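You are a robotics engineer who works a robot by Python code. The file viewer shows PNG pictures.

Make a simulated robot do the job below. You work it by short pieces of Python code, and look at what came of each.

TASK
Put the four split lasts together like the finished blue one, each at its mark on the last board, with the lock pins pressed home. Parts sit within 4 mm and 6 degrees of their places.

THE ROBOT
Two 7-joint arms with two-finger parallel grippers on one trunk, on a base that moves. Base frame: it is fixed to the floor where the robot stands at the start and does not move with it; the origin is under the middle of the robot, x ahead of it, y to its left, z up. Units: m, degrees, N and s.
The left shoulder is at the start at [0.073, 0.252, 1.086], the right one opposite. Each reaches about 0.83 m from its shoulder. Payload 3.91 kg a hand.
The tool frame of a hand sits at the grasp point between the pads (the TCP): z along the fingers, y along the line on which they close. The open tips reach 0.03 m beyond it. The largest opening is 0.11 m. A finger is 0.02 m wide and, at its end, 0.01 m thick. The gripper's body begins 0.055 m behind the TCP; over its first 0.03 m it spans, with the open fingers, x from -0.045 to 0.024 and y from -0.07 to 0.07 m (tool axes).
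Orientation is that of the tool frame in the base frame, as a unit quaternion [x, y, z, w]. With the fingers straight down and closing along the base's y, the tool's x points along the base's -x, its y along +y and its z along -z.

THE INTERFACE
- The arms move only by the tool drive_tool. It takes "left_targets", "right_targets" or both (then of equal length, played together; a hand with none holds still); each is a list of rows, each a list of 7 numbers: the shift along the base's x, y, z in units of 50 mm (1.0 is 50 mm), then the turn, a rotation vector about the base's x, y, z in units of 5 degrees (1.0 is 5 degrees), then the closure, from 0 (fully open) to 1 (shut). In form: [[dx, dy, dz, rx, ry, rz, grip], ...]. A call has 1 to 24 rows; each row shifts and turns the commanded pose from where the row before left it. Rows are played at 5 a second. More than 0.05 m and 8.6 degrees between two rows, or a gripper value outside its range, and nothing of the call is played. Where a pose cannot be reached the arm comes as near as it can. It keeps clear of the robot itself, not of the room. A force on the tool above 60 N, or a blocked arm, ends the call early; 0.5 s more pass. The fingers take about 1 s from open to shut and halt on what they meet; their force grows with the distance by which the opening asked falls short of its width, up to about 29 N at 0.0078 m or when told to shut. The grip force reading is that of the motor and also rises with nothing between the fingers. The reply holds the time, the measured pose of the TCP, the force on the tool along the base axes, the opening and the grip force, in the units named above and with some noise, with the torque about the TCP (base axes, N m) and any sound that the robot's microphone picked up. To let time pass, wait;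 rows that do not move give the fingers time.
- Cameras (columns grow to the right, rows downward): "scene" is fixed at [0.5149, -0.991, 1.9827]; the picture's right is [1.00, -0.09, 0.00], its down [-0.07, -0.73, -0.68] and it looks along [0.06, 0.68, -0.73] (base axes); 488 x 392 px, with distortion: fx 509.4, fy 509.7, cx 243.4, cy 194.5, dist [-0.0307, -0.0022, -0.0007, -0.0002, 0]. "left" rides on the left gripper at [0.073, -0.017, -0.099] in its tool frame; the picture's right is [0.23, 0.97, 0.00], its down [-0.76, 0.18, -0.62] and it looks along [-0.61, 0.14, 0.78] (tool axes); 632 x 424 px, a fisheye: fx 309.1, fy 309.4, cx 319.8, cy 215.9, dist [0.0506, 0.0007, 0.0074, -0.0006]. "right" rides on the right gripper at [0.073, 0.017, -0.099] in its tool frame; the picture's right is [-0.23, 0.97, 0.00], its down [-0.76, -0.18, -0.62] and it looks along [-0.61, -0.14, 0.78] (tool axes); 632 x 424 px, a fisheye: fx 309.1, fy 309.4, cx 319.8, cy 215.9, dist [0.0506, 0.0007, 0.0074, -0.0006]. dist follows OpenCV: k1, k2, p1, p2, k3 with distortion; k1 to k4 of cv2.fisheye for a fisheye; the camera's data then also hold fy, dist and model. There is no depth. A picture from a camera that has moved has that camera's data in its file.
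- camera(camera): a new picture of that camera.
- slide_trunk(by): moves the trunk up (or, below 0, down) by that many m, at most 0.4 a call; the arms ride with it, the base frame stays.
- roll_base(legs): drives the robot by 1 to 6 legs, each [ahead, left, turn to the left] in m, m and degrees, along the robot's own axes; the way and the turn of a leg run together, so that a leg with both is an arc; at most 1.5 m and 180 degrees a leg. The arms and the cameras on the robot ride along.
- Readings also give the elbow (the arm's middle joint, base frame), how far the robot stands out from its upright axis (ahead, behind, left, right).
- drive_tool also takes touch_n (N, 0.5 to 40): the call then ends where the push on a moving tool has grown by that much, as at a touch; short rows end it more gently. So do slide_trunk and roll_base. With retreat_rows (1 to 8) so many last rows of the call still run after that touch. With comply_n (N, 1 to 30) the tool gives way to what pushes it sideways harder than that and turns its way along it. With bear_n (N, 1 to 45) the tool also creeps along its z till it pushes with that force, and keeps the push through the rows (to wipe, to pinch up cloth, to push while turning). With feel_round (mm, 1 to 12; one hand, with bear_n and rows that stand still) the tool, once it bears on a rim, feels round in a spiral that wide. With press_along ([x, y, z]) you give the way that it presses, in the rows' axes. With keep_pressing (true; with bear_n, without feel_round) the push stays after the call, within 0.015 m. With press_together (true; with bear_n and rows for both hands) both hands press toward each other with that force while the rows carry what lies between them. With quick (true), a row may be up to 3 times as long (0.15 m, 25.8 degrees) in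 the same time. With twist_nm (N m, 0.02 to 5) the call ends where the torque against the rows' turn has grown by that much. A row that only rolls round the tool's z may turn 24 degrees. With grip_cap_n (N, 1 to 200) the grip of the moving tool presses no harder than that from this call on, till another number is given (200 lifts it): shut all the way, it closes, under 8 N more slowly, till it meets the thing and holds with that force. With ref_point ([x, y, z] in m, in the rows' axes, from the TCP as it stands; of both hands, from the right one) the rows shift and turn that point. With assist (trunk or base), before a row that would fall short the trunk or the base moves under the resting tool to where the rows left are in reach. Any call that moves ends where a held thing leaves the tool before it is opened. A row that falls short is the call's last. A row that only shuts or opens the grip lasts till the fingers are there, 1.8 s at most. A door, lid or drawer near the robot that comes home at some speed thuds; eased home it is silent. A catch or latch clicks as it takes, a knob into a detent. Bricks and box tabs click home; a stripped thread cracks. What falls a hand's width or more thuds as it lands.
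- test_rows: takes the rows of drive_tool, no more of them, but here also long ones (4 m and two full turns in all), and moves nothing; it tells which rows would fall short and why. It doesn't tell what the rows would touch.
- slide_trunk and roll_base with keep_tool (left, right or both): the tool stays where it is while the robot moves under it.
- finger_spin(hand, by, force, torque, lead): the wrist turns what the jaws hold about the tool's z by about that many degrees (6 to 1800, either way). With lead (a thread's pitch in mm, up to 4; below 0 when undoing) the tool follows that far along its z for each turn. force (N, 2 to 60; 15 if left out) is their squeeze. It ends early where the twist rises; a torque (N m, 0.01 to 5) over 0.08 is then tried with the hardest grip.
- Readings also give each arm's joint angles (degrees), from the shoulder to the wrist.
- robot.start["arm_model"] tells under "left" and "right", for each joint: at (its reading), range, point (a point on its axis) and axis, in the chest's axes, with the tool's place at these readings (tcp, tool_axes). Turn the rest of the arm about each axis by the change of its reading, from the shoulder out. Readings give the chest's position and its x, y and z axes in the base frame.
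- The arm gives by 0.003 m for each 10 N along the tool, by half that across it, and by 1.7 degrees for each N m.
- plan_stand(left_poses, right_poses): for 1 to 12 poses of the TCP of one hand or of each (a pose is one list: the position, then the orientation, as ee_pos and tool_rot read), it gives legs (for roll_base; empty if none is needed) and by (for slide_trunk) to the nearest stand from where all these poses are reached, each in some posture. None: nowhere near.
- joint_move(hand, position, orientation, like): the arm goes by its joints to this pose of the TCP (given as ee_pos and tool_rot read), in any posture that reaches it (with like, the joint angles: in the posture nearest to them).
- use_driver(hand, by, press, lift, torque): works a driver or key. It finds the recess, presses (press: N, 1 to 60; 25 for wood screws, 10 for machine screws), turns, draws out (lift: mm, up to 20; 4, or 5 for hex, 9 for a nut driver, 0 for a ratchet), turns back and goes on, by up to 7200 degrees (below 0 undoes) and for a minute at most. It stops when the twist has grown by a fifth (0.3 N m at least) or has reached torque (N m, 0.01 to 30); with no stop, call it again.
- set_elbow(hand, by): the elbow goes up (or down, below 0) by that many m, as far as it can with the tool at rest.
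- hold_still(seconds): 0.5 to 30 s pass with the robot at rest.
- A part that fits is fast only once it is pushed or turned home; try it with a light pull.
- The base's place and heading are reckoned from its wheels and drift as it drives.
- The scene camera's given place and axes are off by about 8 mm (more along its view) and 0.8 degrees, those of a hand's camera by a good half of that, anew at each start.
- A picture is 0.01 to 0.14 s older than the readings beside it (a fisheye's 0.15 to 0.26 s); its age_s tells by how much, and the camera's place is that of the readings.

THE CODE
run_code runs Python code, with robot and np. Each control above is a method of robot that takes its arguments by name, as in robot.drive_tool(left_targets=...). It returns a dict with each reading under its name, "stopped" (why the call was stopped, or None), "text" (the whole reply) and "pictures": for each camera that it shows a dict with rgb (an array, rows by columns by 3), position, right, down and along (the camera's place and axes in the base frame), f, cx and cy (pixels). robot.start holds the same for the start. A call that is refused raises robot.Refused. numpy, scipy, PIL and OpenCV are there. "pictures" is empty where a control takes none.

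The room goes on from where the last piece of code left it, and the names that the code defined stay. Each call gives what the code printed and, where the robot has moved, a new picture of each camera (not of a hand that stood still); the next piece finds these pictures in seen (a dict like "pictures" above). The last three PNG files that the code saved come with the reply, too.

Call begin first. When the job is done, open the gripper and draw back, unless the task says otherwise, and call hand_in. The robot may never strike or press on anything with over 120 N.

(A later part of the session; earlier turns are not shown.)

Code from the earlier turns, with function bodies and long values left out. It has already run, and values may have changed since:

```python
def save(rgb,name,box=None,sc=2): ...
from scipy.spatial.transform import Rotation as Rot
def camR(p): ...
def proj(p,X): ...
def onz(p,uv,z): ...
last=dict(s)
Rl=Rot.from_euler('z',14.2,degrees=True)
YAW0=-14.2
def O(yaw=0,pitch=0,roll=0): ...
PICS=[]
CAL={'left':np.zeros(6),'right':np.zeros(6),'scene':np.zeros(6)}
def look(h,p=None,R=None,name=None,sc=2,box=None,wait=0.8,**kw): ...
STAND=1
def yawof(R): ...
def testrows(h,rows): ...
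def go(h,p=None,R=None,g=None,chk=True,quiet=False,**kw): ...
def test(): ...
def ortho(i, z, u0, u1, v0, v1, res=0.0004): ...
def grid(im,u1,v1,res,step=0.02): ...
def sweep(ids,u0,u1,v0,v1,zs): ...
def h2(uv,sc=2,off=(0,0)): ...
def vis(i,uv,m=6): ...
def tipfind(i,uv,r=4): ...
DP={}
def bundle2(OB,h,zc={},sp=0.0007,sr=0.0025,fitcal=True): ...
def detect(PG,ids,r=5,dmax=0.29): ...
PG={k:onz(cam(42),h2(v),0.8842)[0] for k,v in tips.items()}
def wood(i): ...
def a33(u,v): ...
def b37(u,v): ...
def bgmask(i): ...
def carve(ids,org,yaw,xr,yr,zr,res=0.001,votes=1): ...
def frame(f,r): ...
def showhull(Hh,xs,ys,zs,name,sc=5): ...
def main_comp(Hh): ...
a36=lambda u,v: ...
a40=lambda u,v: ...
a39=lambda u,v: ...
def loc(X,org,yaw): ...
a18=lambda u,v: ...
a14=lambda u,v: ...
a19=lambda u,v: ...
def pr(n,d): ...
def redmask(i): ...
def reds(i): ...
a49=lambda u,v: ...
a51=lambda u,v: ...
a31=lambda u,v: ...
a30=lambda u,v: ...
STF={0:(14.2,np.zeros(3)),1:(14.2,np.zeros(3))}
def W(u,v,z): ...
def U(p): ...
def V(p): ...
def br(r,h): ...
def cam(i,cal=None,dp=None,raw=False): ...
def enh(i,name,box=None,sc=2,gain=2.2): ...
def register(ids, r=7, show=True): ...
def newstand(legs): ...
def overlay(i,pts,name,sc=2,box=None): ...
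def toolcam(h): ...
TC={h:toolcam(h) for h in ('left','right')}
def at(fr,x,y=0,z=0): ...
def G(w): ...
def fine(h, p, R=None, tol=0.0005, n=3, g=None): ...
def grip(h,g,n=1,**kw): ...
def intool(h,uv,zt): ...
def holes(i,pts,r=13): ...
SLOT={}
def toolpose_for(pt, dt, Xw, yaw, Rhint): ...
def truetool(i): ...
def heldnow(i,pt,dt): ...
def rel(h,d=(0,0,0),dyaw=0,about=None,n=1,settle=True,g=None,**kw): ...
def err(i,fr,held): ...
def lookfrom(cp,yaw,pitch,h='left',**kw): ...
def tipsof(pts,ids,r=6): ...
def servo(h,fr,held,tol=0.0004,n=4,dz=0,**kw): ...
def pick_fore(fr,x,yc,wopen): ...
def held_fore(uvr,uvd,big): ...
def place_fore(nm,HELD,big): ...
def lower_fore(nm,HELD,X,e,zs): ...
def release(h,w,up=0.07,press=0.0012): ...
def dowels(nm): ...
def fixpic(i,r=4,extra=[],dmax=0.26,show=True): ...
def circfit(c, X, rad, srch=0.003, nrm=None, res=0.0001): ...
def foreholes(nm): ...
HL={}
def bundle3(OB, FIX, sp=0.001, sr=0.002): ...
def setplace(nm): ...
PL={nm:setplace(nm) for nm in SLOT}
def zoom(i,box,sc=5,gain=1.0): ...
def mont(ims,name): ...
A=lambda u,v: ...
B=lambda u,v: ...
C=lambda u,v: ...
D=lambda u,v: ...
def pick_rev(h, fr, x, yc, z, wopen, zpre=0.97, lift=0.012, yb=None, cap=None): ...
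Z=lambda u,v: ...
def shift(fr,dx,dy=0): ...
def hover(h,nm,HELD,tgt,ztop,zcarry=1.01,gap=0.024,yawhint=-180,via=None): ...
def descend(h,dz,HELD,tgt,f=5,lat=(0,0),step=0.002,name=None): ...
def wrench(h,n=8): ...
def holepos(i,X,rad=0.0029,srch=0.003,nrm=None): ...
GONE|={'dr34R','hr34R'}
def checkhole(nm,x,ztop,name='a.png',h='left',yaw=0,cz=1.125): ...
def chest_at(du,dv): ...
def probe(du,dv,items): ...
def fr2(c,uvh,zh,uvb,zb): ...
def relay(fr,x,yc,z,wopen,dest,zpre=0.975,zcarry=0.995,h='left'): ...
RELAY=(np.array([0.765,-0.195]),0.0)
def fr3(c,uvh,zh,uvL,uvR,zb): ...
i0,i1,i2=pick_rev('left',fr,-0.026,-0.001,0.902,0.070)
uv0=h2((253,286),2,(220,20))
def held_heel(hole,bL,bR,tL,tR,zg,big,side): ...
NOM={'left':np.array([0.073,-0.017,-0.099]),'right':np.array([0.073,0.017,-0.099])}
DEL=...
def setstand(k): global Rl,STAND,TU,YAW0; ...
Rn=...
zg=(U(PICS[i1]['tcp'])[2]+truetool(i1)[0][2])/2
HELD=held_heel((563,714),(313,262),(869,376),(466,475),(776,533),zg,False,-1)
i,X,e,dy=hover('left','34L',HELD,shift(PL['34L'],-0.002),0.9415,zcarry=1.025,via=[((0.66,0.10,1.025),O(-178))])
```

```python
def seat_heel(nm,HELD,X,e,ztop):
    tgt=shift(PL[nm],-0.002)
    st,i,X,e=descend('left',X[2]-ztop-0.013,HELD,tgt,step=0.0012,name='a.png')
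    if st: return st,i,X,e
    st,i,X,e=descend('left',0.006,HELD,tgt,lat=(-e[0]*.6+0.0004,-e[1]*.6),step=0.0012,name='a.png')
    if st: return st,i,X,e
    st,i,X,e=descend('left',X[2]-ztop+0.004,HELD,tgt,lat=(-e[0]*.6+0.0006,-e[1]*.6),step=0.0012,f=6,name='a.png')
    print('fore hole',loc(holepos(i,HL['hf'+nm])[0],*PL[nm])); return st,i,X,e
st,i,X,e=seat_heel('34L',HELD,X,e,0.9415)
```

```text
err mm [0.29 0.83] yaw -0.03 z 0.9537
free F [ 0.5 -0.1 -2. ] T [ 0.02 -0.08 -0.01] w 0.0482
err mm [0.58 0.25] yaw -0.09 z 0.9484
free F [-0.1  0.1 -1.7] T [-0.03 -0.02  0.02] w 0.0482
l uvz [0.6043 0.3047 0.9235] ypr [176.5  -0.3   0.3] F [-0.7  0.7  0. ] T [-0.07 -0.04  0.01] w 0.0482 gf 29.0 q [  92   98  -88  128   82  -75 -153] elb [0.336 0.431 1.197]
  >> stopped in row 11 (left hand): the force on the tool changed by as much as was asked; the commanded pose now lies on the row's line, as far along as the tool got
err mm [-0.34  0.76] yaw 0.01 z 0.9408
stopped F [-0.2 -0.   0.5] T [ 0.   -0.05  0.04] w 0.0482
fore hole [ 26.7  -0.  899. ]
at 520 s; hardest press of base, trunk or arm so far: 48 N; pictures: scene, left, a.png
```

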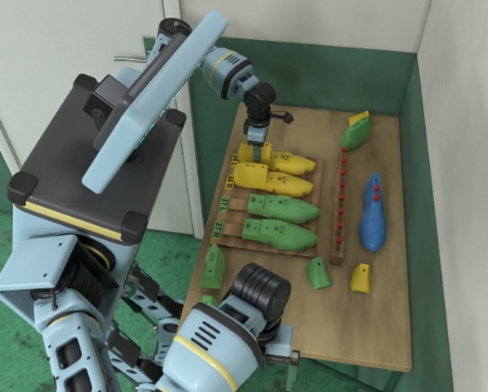

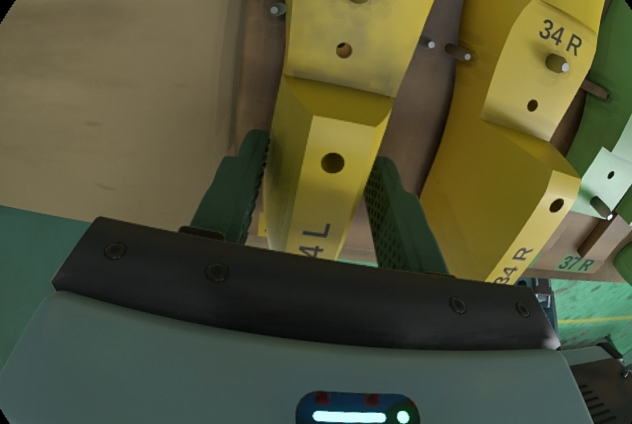

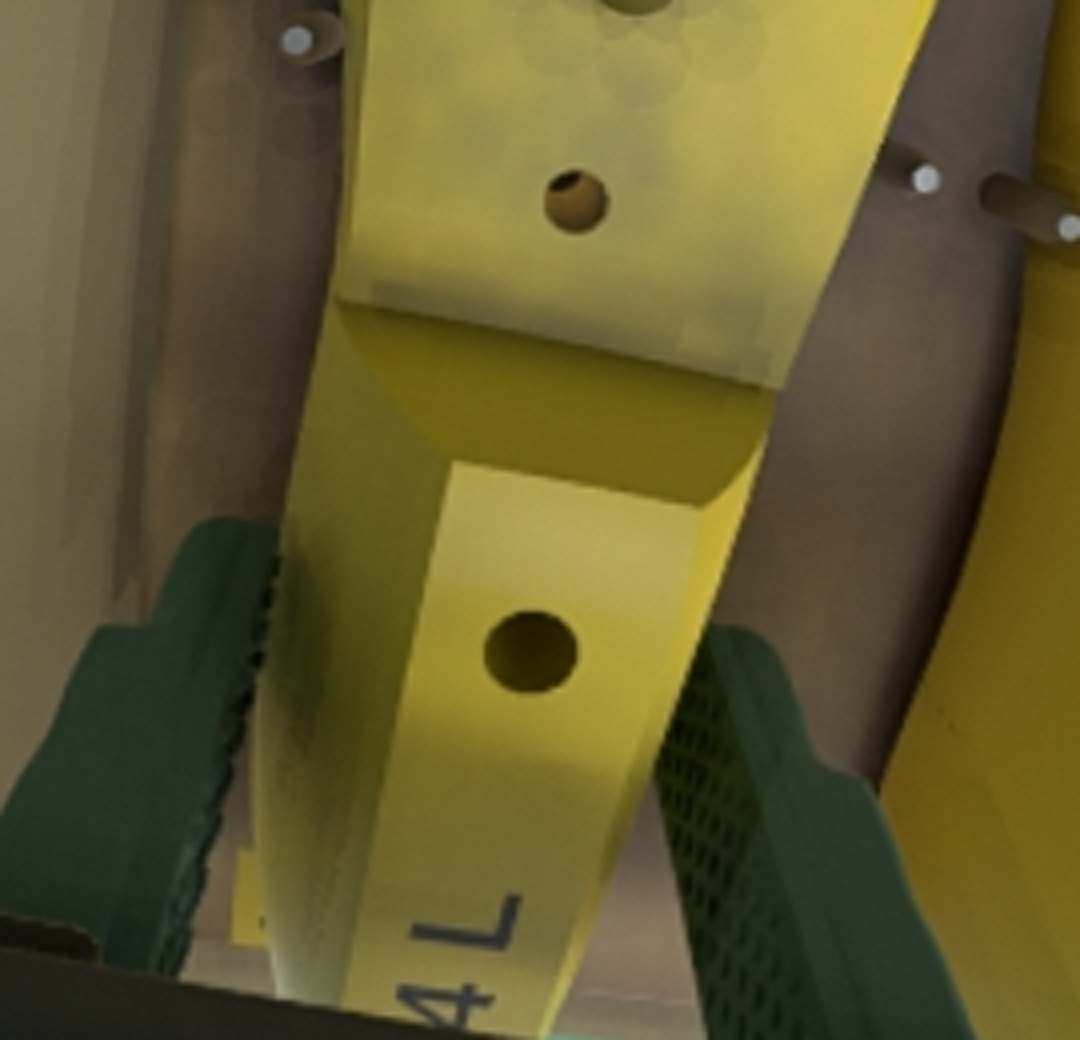

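```python
def after_heel(nm,ztop,w):
    release('left',w,up=0.08,press=0.0005)
    GONE.update({'dr'+nm,'hr'+nm,'hf'+nm,'df'+nm})
    p=U(last['left_ee_pos']); go('left',(0.66,p[1],1.045),O(-90,0),g=G(0.09),quiet=True)
    i=checkhole(nm,0,ztop); refresh(nm,i); HL['th'+nm]=holepos(i,at(PL[nm],0,0,ztop),0.0034)[0]; return i
def refresh(nm,i):
    c=cam(i); Y=holepos(i,HL['hf'+nm])[0]; t=tipfind(i,proj(c,PG['df'+nm])[0],5)
    print('fore hole',loc(Y,*PL[nm]),'slot',loc(Y,*SLOT[nm])); HL['hf'+nm]=Y
    if t: D=onz(c,t,PG['df'+nm][2])[0]; print('dowel',loc(D,*PL[nm])); PG['df'+nm]=D
    GONE.difference_update({'hf'+nm,'df'+nm})
HL['th34R'][2]=0.942
i=after_heel('34L',0.942,0.066)
```

```text
l uvz [0.6043 0.3047 0.9235] ypr [176.5  -0.3   0.3] F [-0.6  0.4  0. ] T [-0.02 -0.04 -0.02] w 0.0482 gf 28.6 q [  92   98  -88  128   82  -75 -153] elb [0.336 0.431 1.197]
grip w 0.0663 f 0.0 F [-0.3  0.3  0.3]
fix 150 n 4 dp mm [-0.6  1.1 -0.5] deg [ 0.03  0.04 -0.02] res 0.21
top hole [ -1.8   0.5 942. ] 0.37 0.0031959999999999996 cam [   1.7    0.4 1124.1]
fore hole [ 26.8  -0.  899. ] slot [ 27.8   0.5 899. ]
dowel [ 49.8  -0.1 908.2]
at 530 s; hardest press of base, trunk or arm so far: 48 N; pictures: scene, left, a.png
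```

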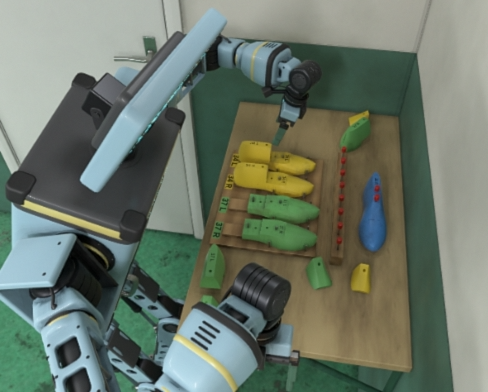

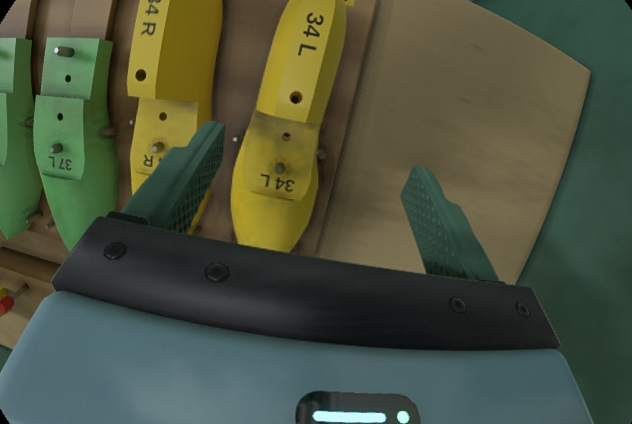

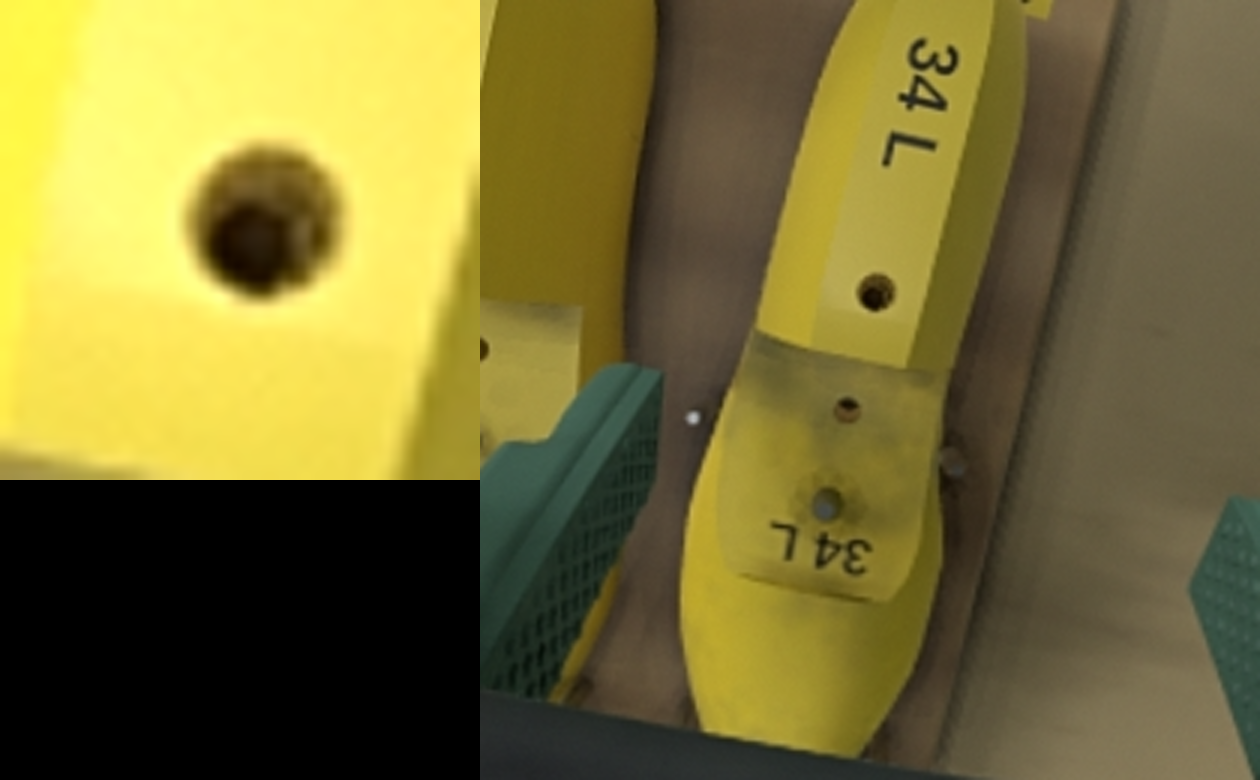

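```python
PL['34L']=shift(PL['34L'],-0.0011); PL['34R']=shift(PL['34R'],0.0002)
go('left',(0.66,0.05,1.04),O(-50,0),g=G(0.078),quiet=True)
F37L=(np.array([0.5468,-0.157]),-86.1)
i=look('left',at(F37L,-0.031,-0.001,0.985),O(-86.1),'a.png'); br(last,'left')
```

```text
l uvz [ 0.5443 -0.129   0.9863] ypr [-86.3  -0.   -0.2] F [-0.1 -0.2 -0.1] T [-0.01 -0.01 -0.03] w 0.0782 gf 0.1 q [ 99  14 -85 136  84 -99  35] elb [0.677 0.147 1.128]
at 535 s; hardest press of base, trunk or arm so far: 48 N; pictures: scene, left, a.png
```

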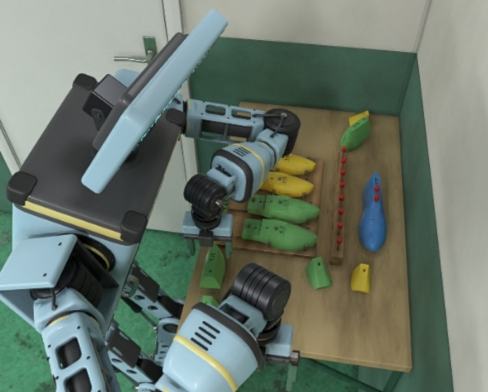

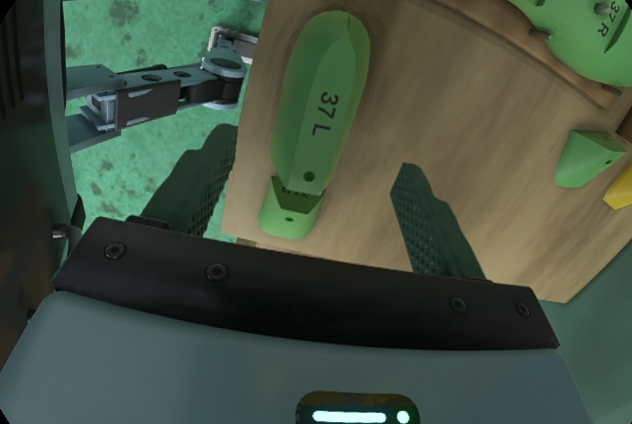

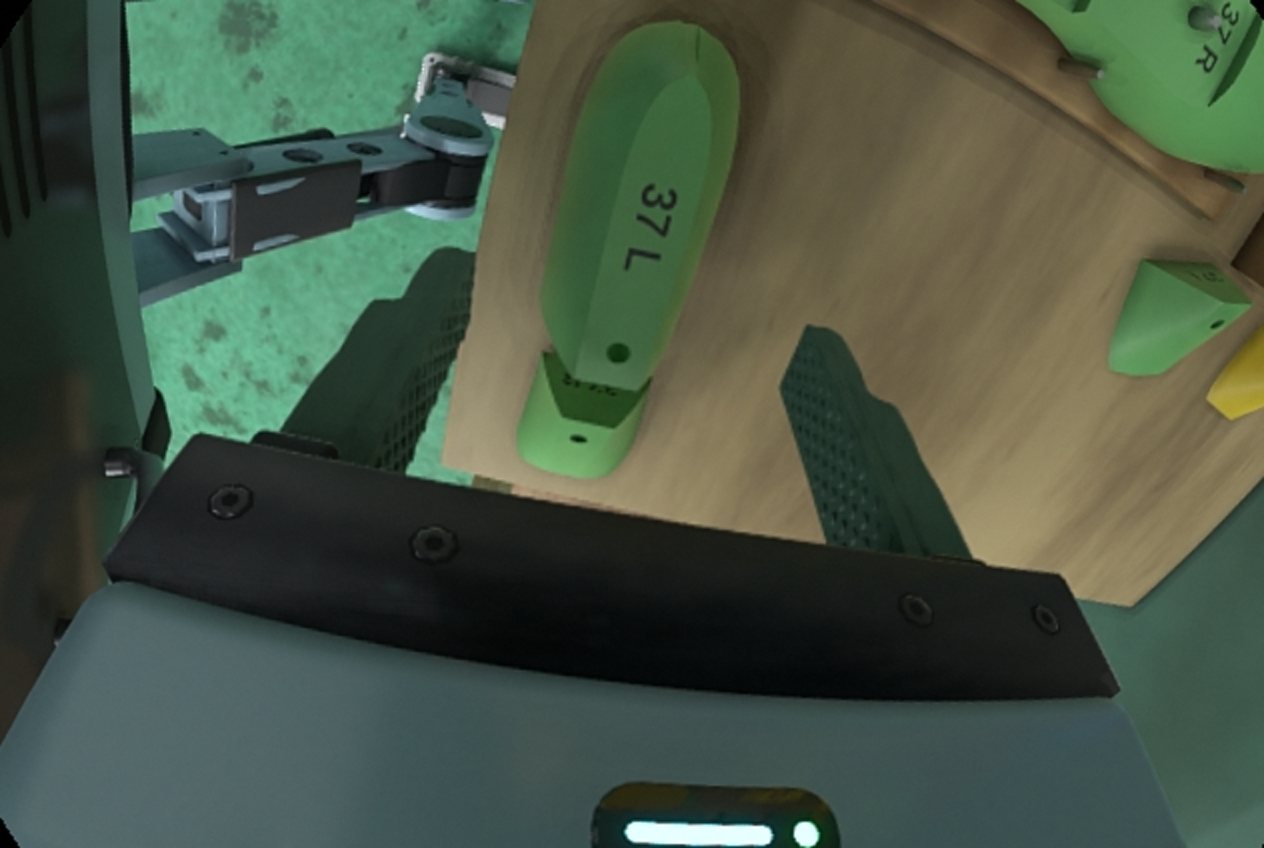

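```python
F=fr2(cam(i),(618,353),0.9248,(694,74),0.919); print(F)
relay(F,-0.031,-0.001,0.905,0.076,RELAY,zpre=0.98,zcarry=0.985)
go('left',at(RELAY,-0.029,0,0.99),O(-90),quiet=True)
i=look('left',at(RELAY,-0.029,0,0.98),O(-180),'b.png'); br(last,'left')
```

```text
len 0.0851180419041267
(array([ 0.5473, -0.1571]), np.float64(-86.73866699502453))
grip w 0.0528 f 29.1 F [0.6 0.1 0.9]
[-0.04, 0.02, -3.22] 0.0528
l uvz [ 0.7342 -0.1942  0.9052] ypr [ 0.2 -0.2  0. ] F [ 0.2  0.4 -2.5] T [ 0.02 -0.03 -0.02] w 0.0528 gf 28.8 q [ 94   8 -87  92  74 -91  84] elb [0.673 0.107 1.096]
  >> stopped in row 6 (left hand): the force on the tool changed by as much as was asked; the commanded pose now lies on the row's line, as far along as the tool got
down at -0.000300000000000078
l uvz [ 0.7343 -0.1942  0.9051] ypr [ 0.2 -0.1  0.1] F [ 0.8 -0.7 -0.4] T [ 0.04  0.02 -0.03] w 0.0528 gf 29.1 q [ 94   7 -87  92  74 -91  84] elb [0.672 0.109 1.095]
grip w 0.0757 f 0.1 F [-0.   0.1 -0.7]
l uvz [ 0.736  -0.1949  0.9801] ypr [-179.8   -0.    -0.2] F [-1.3 -0.6  0.7] T [ 0.   -0.02 -0.02] w 0.0757 gf 0.0 q [105   8 -87  93  84 -93 -94] elb [0.681 0.107 1.16 ]
at 562 s; hardest press of base, trunk or arm so far: 48 N; pictures: scene, left, a.png, b.png
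```

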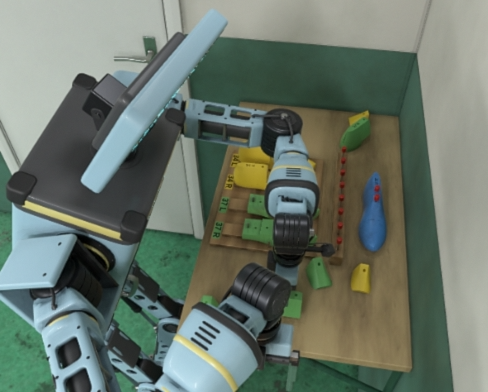

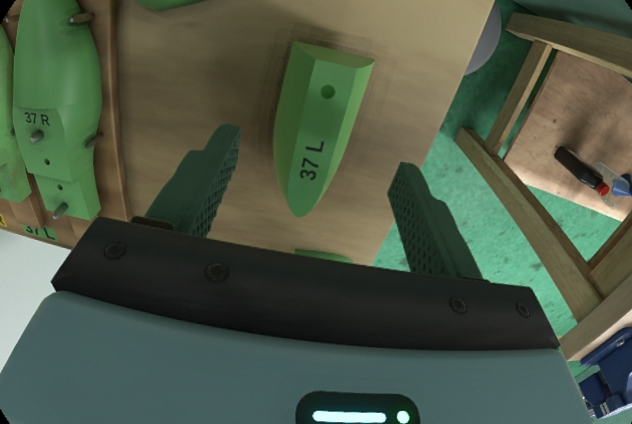

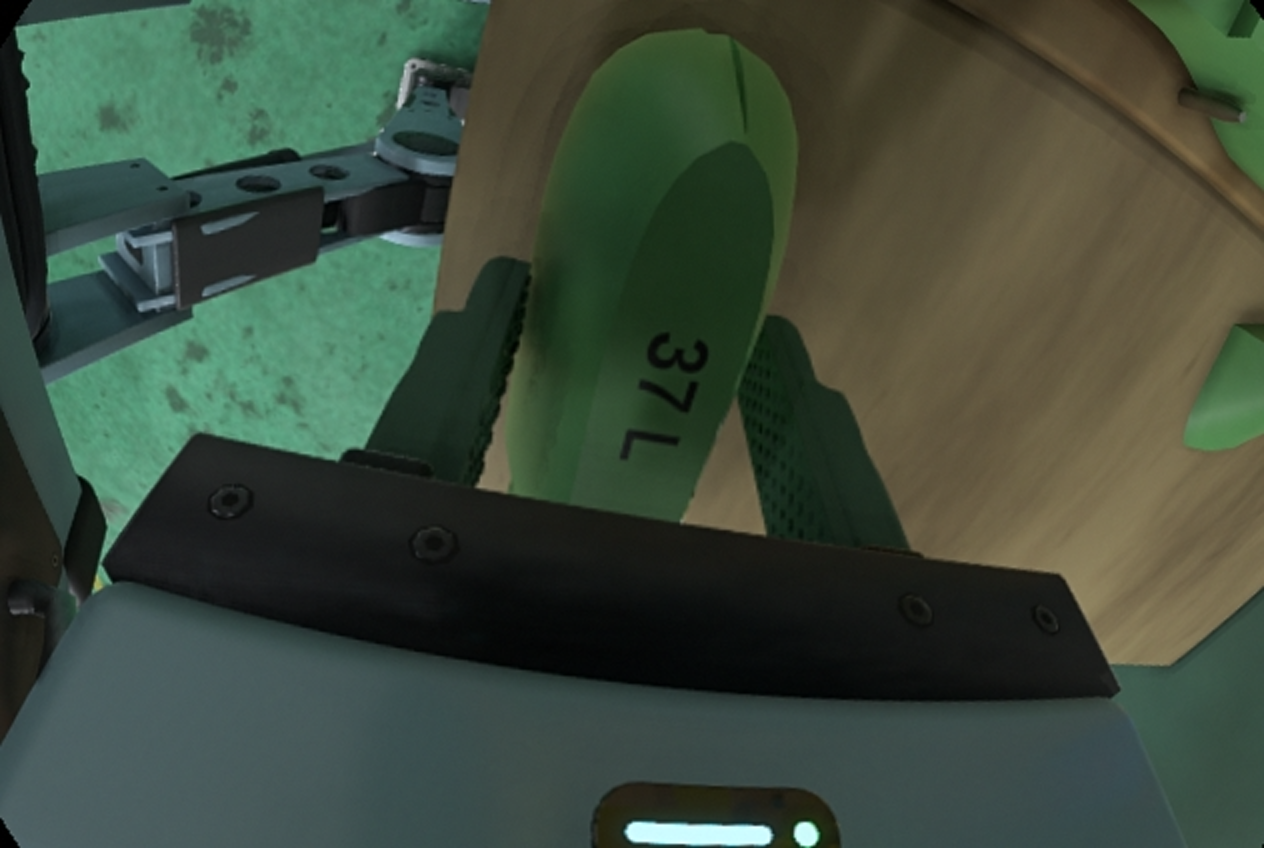

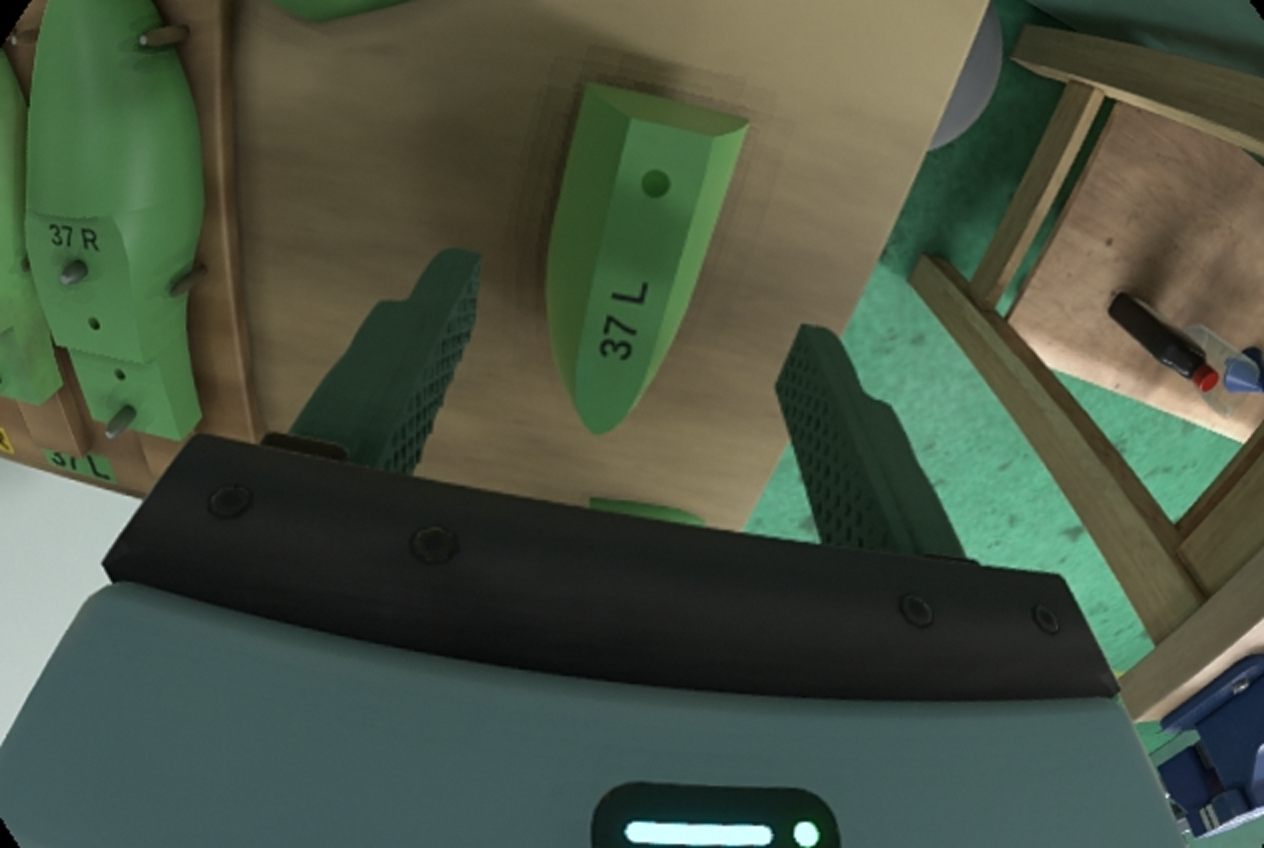

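```python
fr=fr3(cam(i),(656,183),0.9248,(585,82),(749,121),0.8715)
i0,i1,i2=pick_rev('left',fr,-0.026,-0.001,0.905,0.076,zpre=0.975)
save(PICS[i2]['rgb'],'b.png',(220,20,450,260),5)
```

```text
(array([ 0.7628, -0.1929]), np.float64(0.9174435780831048)) [ 14.5  25.8 871.5] [ 14.5 -29.5 871.5]
grip w 0.0526 f 28.7 F [-0.5  0.2  0.2]
l uvz [ 0.7363 -0.1924  0.9044] ypr [-178.9    0.     0.1] F [0.2 0.  0.4] T [-0.01  0.03 -0.04] w 0.0526 gf 28.8 q [ 99   8 -92  91  78 -86 -94] elb [0.678 0.111 1.12 ]
[0.31, 0.26, -2.62] 0.0526
at 571 s; hardest press of base, trunk or arm so far: 48 N; pictures: scene, left, a.png, b.png
```

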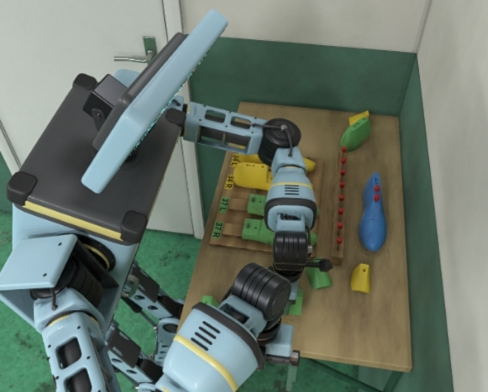

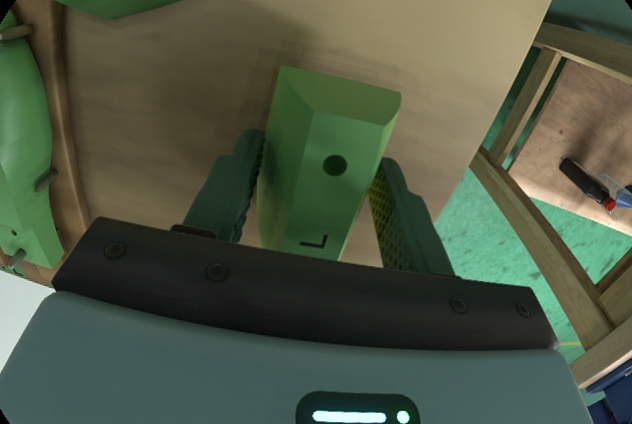

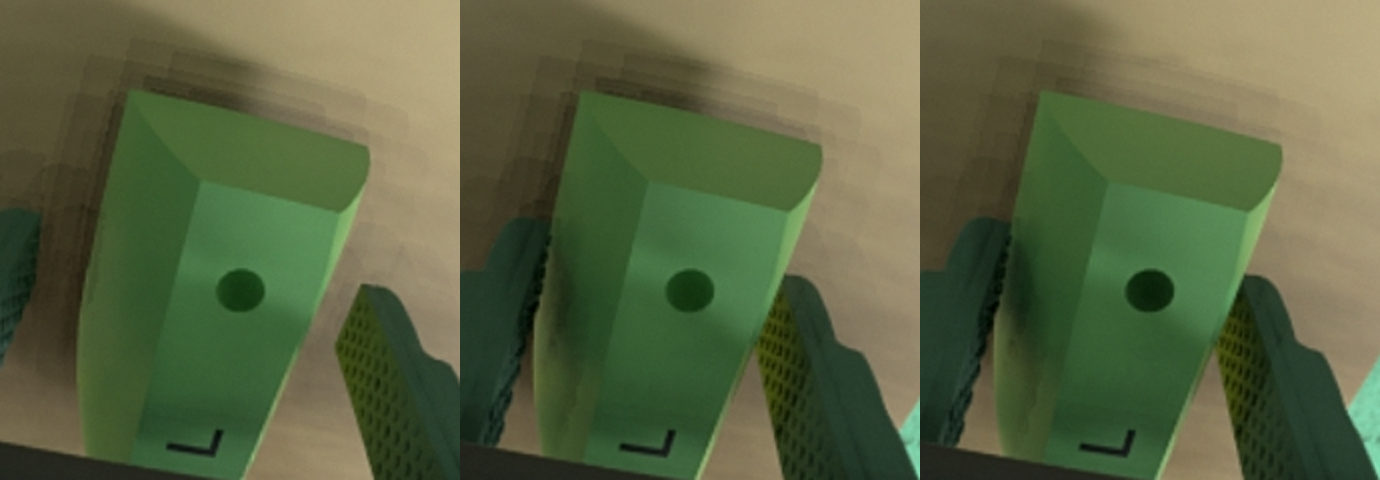

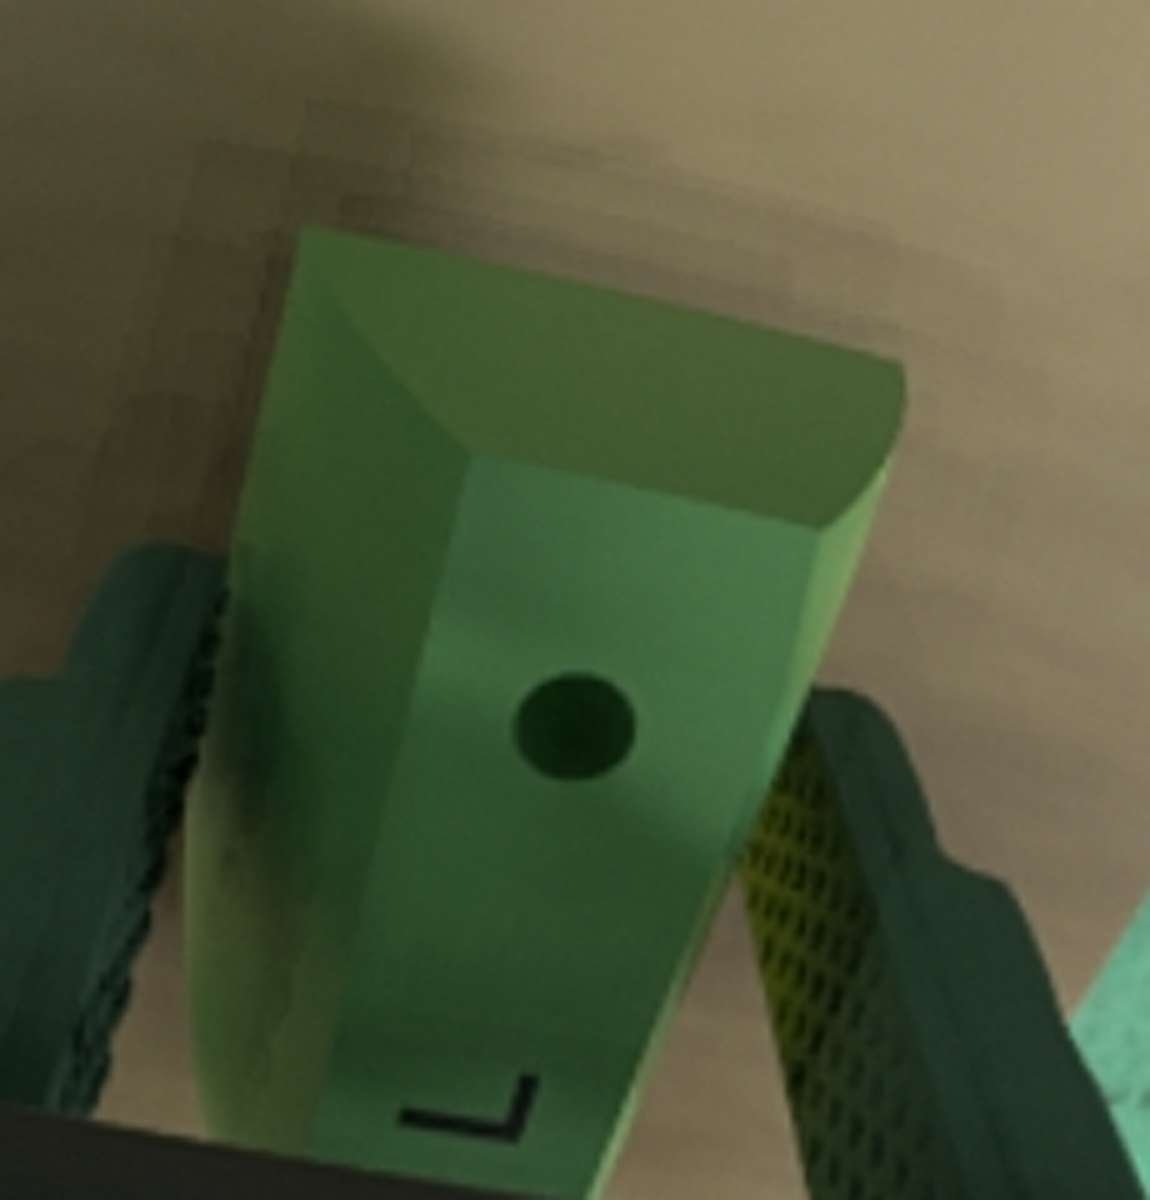

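```python
zg=(U(PICS[i1]['tcp'])[2]+truetool(i1)[0][2])/2; print(zg)
HELD=held_heel((575,726),(302,227),(904,364),(473,454),(820,531),zg,True,-1)
i,X,e,dy=hover('left','37L',HELD,shift(PL['37L'],-0.0018),0.949,zcarry=0.985,gap=0.027)
```

```text
0.9045939148985469
hole [ 24.9  -0.6 -20.2] from base [ 24.3  -1.2 -20.2] yaw -1.34 -1.33 widths 54.8 21.0
fix 157 n 10 dp mm [-0.7  0.6 -0.1] deg [-0.03  0.06 -0.35] res 0.07
err mm [1.77 2.56] yaw -0.23 z 0.9959
err mm [ 0.58 -0.62] yaw -0.19 z 0.9756
err mm [-0.5  -0.24] yaw 0.29 z 0.9758
fix 159 n 9 dp mm [0.3 1.2 0.4] deg [-0.02  0.05 -0.21] res 0.12
l uvz [0.6094 0.1132 0.9555] ypr [178.9  -0.1  -0.1] F [-0.4  0.1 -3.8] T [ 0.   -0.09  0.  ] w 0.0526 gf 28.9 q [  98   70  -87  143   80  -88 -108] elb [0.49  0.399 1.161]
at 579 s; hardest press of base, trunk or arm so far: 48 N; pictures: scene, left, a.png
```

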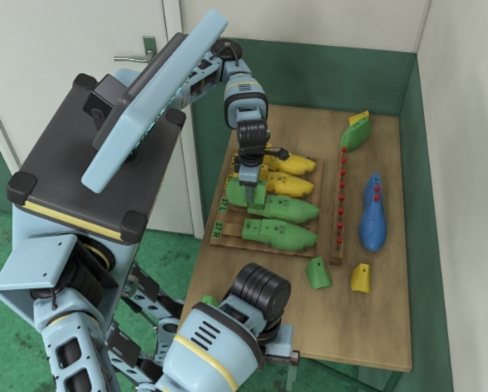

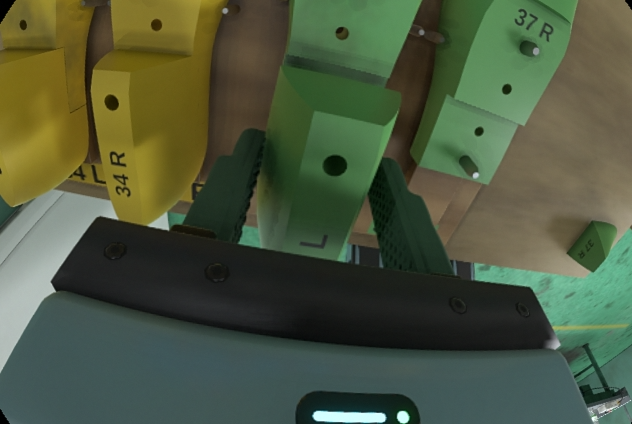

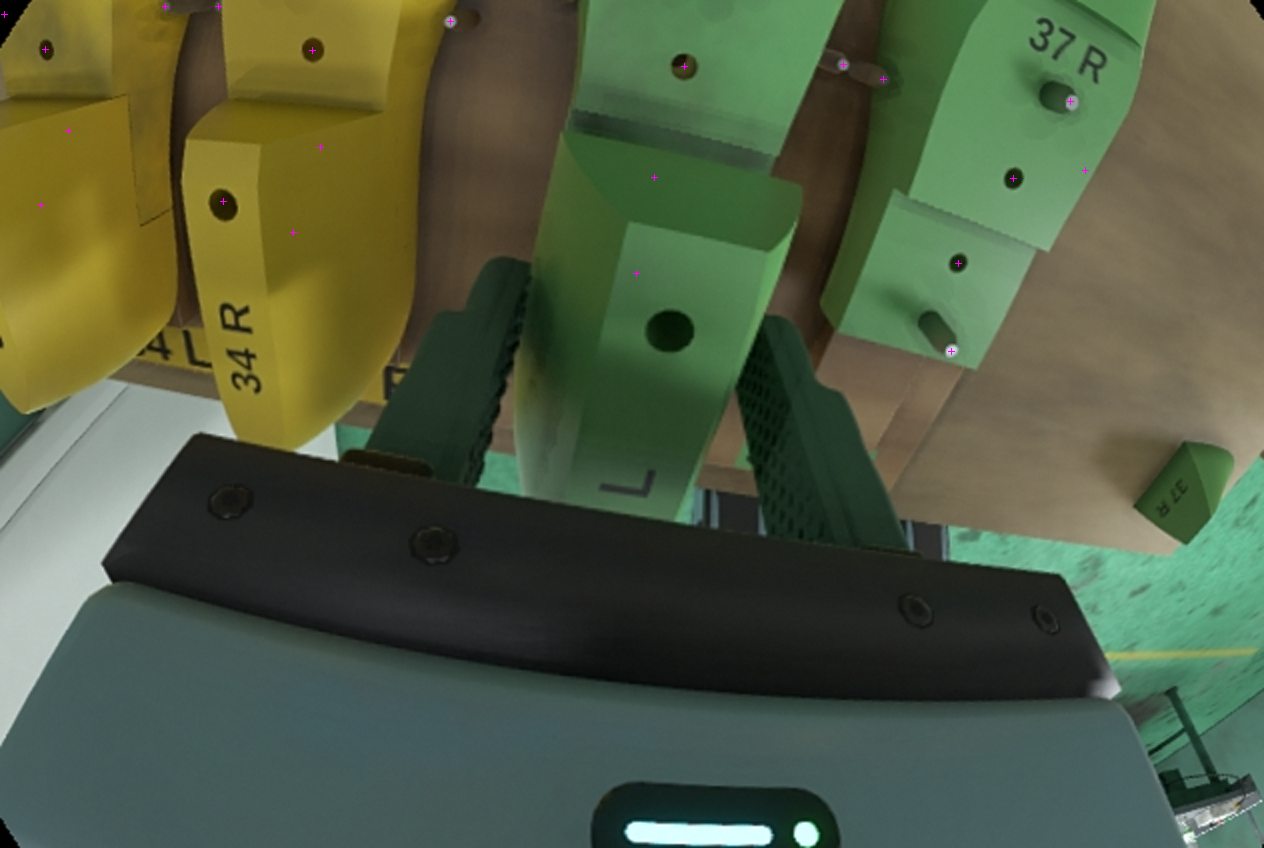

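```python
st,i,X,e=seat_heel('37L',HELD,X,e,0.949)
```

```text
err mm [-1.14  1.65] yaw 0.31 z 0.9635
free F [ 0.7 -0.6 -1.8] T [-0.01 -0.08 -0.03] w 0.0526
err mm [ 0.94 -0.28] yaw 0.33 z 0.9561
free F [ 0.4  0.  -2.1] T [-0.02 -0.07  0.03] w 0.0526
l uvz [0.6116 0.1143 0.9349] ypr [178.9  -0.1  -0.1] F [-0.3  0.1 -2.4] T [ 0.01 -0.06 -0.02] w 0.0526 gf 28.8 q [  95   70  -88  142   76  -86 -108] elb [0.493 0.396 1.153]
  >> stopped in row 4 (left hand): the force on the tool changed by as much as was asked; the commanded pose now lies on the row's line, as far along as the tool got
err mm [ 0.89 -0.35] yaw 0.32 z 0.9559
stopped F [-0.  -0.1 -2.3] T [-0.03 -0.04 -0.01] w 0.0526
fore hole [ 30.3  -0.3 902.1]
at 586 s; hardest press of base, trunk or arm so far: 48 N; pictures: scene, left, a.png
```

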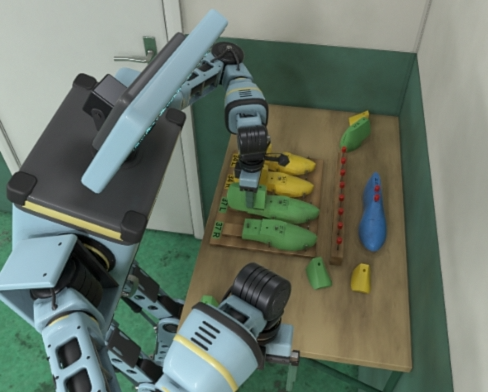

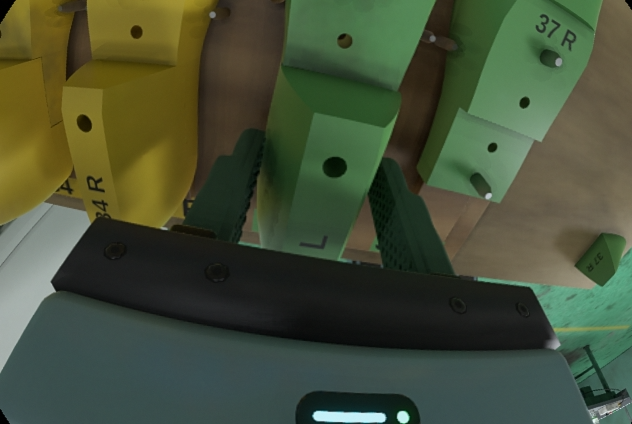

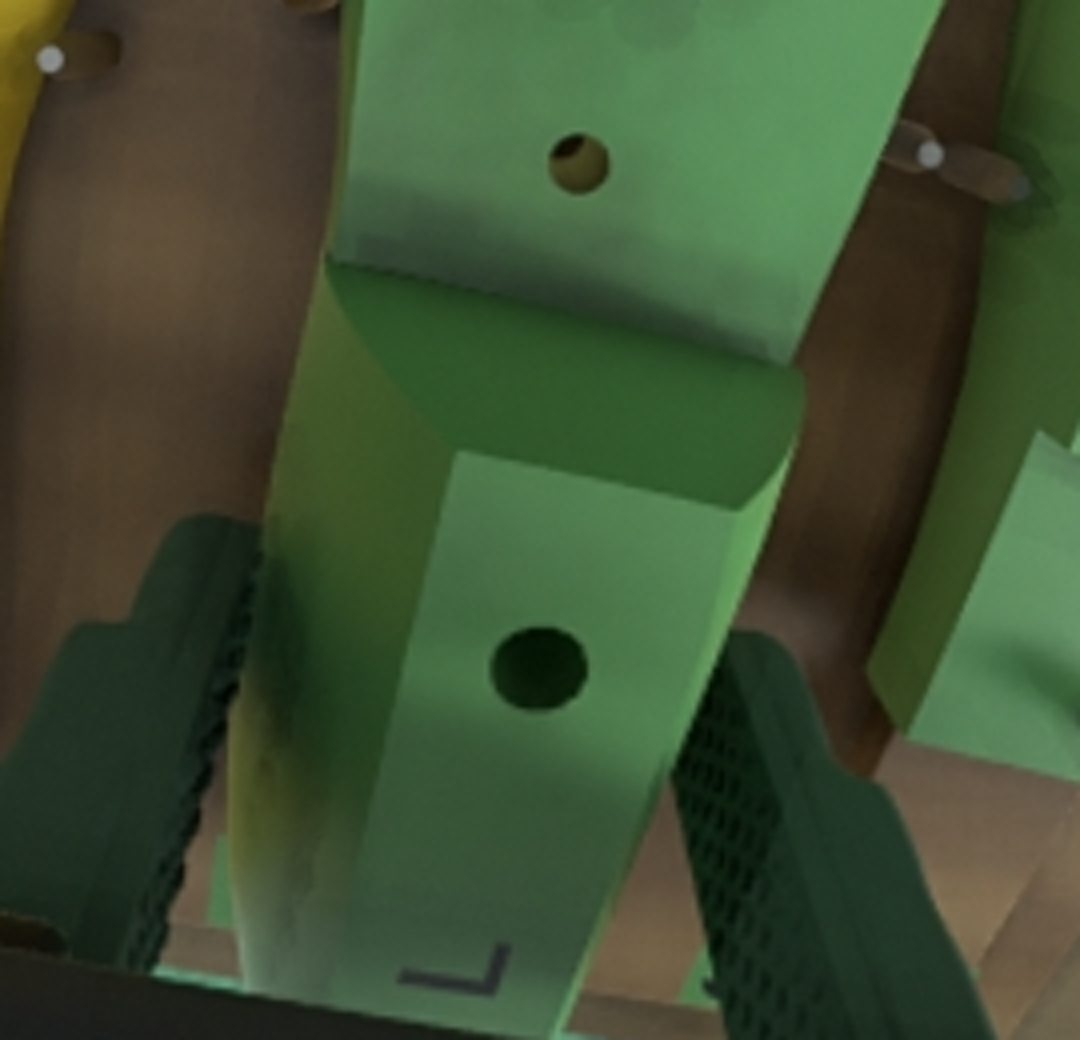

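```python
tgt=shift(PL['37L'],-0.002)
rel('left',[0,0,0.001]); rel('left',[-0.001,0,0]); i=look('left',wait=0.5); fixpic(i); X,e,dy=err(i,tgt,HELD); print(loc(holepos(i,HL['hf37L'])[0],*PL['37L']))
st,i,X,e=descend('left',X[2]-0.949+0.004,HELD,tgt,step=0.001,f=6,name='a.png'); print(loc(holepos(i,HL['hf37L'])[0],*PL['37L']))
```

```text
fix 163 n 9 dp mm [-0.4  0.1  1.2] deg [-0.17  0.09 -0.18] res 0.26
err mm [0.1  0.65] yaw 0.37 z 0.9576
[ 30.4  -0.2 902.1]
l uvz [0.6092 0.114  0.929 ] ypr [178.9  -0.1  -0.1] F [ 0.2  0.1 -2.1] T [-0.03 -0.05  0.  ] w 0.0526 gf 28.7 q [  94   70  -89  142   75  -86 -108] elb [0.49  0.398 1.153]
  >> stopped in row 12 (left hand): the force on the tool changed by as much as was asked; the commanded pose now lies on the row's line, as far along as the tool got
err mm [-1.11  0.06] yaw 0.33 z 0.9493
stopped F [-0.2 -0.3 -2.5] T [-0.01 -0.03  0.  ] w 0.0526
[ 28.9  -0.4 902.1]
at 592 s; hardest press of base, trunk or arm so far: 48 N; pictures: scene, left, a.png
```

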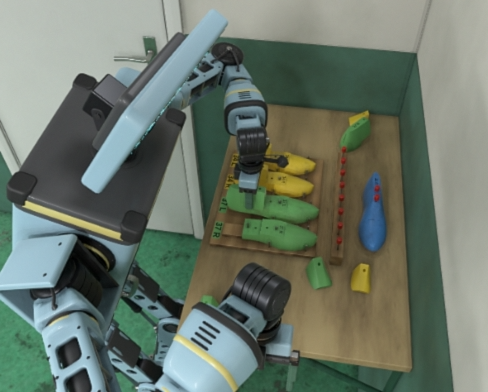

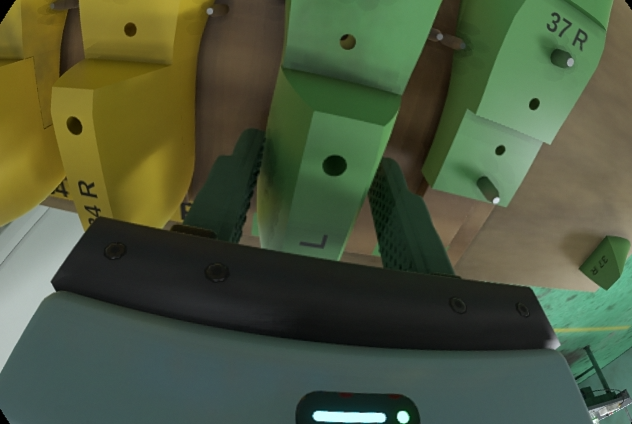

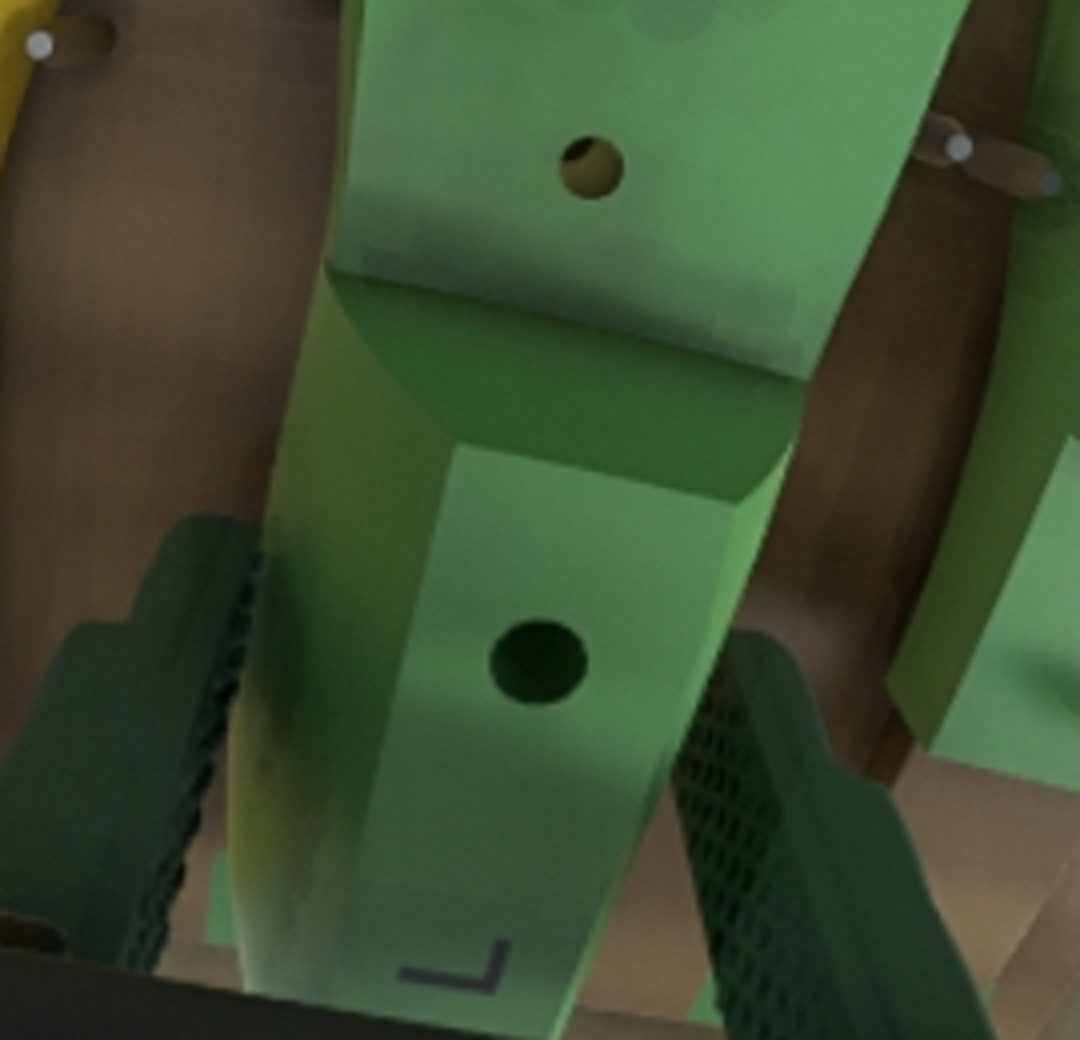

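```python
def nudge_to(nm,xs):
    for k in range(3):
        i=look('left',wait=0.5); fixpic(i,show=False); l=loc(holepos(i,HL['hf'+nm],srch=0.0035)[0],*SLOT[nm]); print('fore hole vs mark',l[0]-xs,l[1],V(last['left_mean force']).round(1))
        d=(xs-l[0])/1000
        if abs(d)<0.0006: break
        rel('left',[d+0.0003*np.sign(d),0,0],n=2)
GONE|={'hf37L','df37L','hr37L','dr37L'}
nudge_to('37L',30.9)
i=after_heel('37L',0.9495,0.070)
```

```text
fore hole vs mark -1.8999999999999986 0.4 [-0.3 -0.2 -2.6]
fore hole vs mark 0.40000000000000213 0.1 [-0.9 -0.  -2.7]
l uvz [0.6119 0.1124 0.929 ] ypr [178.9  -0.1   0. ] F [-0.4  0.4 -0.3] T [-0.02 -0.01  0.02] w 0.0526 gf 28.2 q [  94   69  -89  141   75  -86 -109] elb [0.495 0.394 1.151]
grip w 0.0697 f 0.0 F [ 0.  -0.1  0.3]
fix 167 n 7 dp mm [-0.1  0.7 -0.5] deg [ 0.02  0.05 -0.11] res 0.13
top hole [  1.2  -1.1 949.5] 0.32 0.0034 cam [  -1.2    1.4 1124.7]
fore hole [ 31.4  -0.6 902.1] slot [ 31.5   0.2 902.1]
dowel [ 57.   -0.3 911.1]
at 604 s; hardest press of base, trunk or arm so far: 48 N; pictures: scene, left, a.png
```

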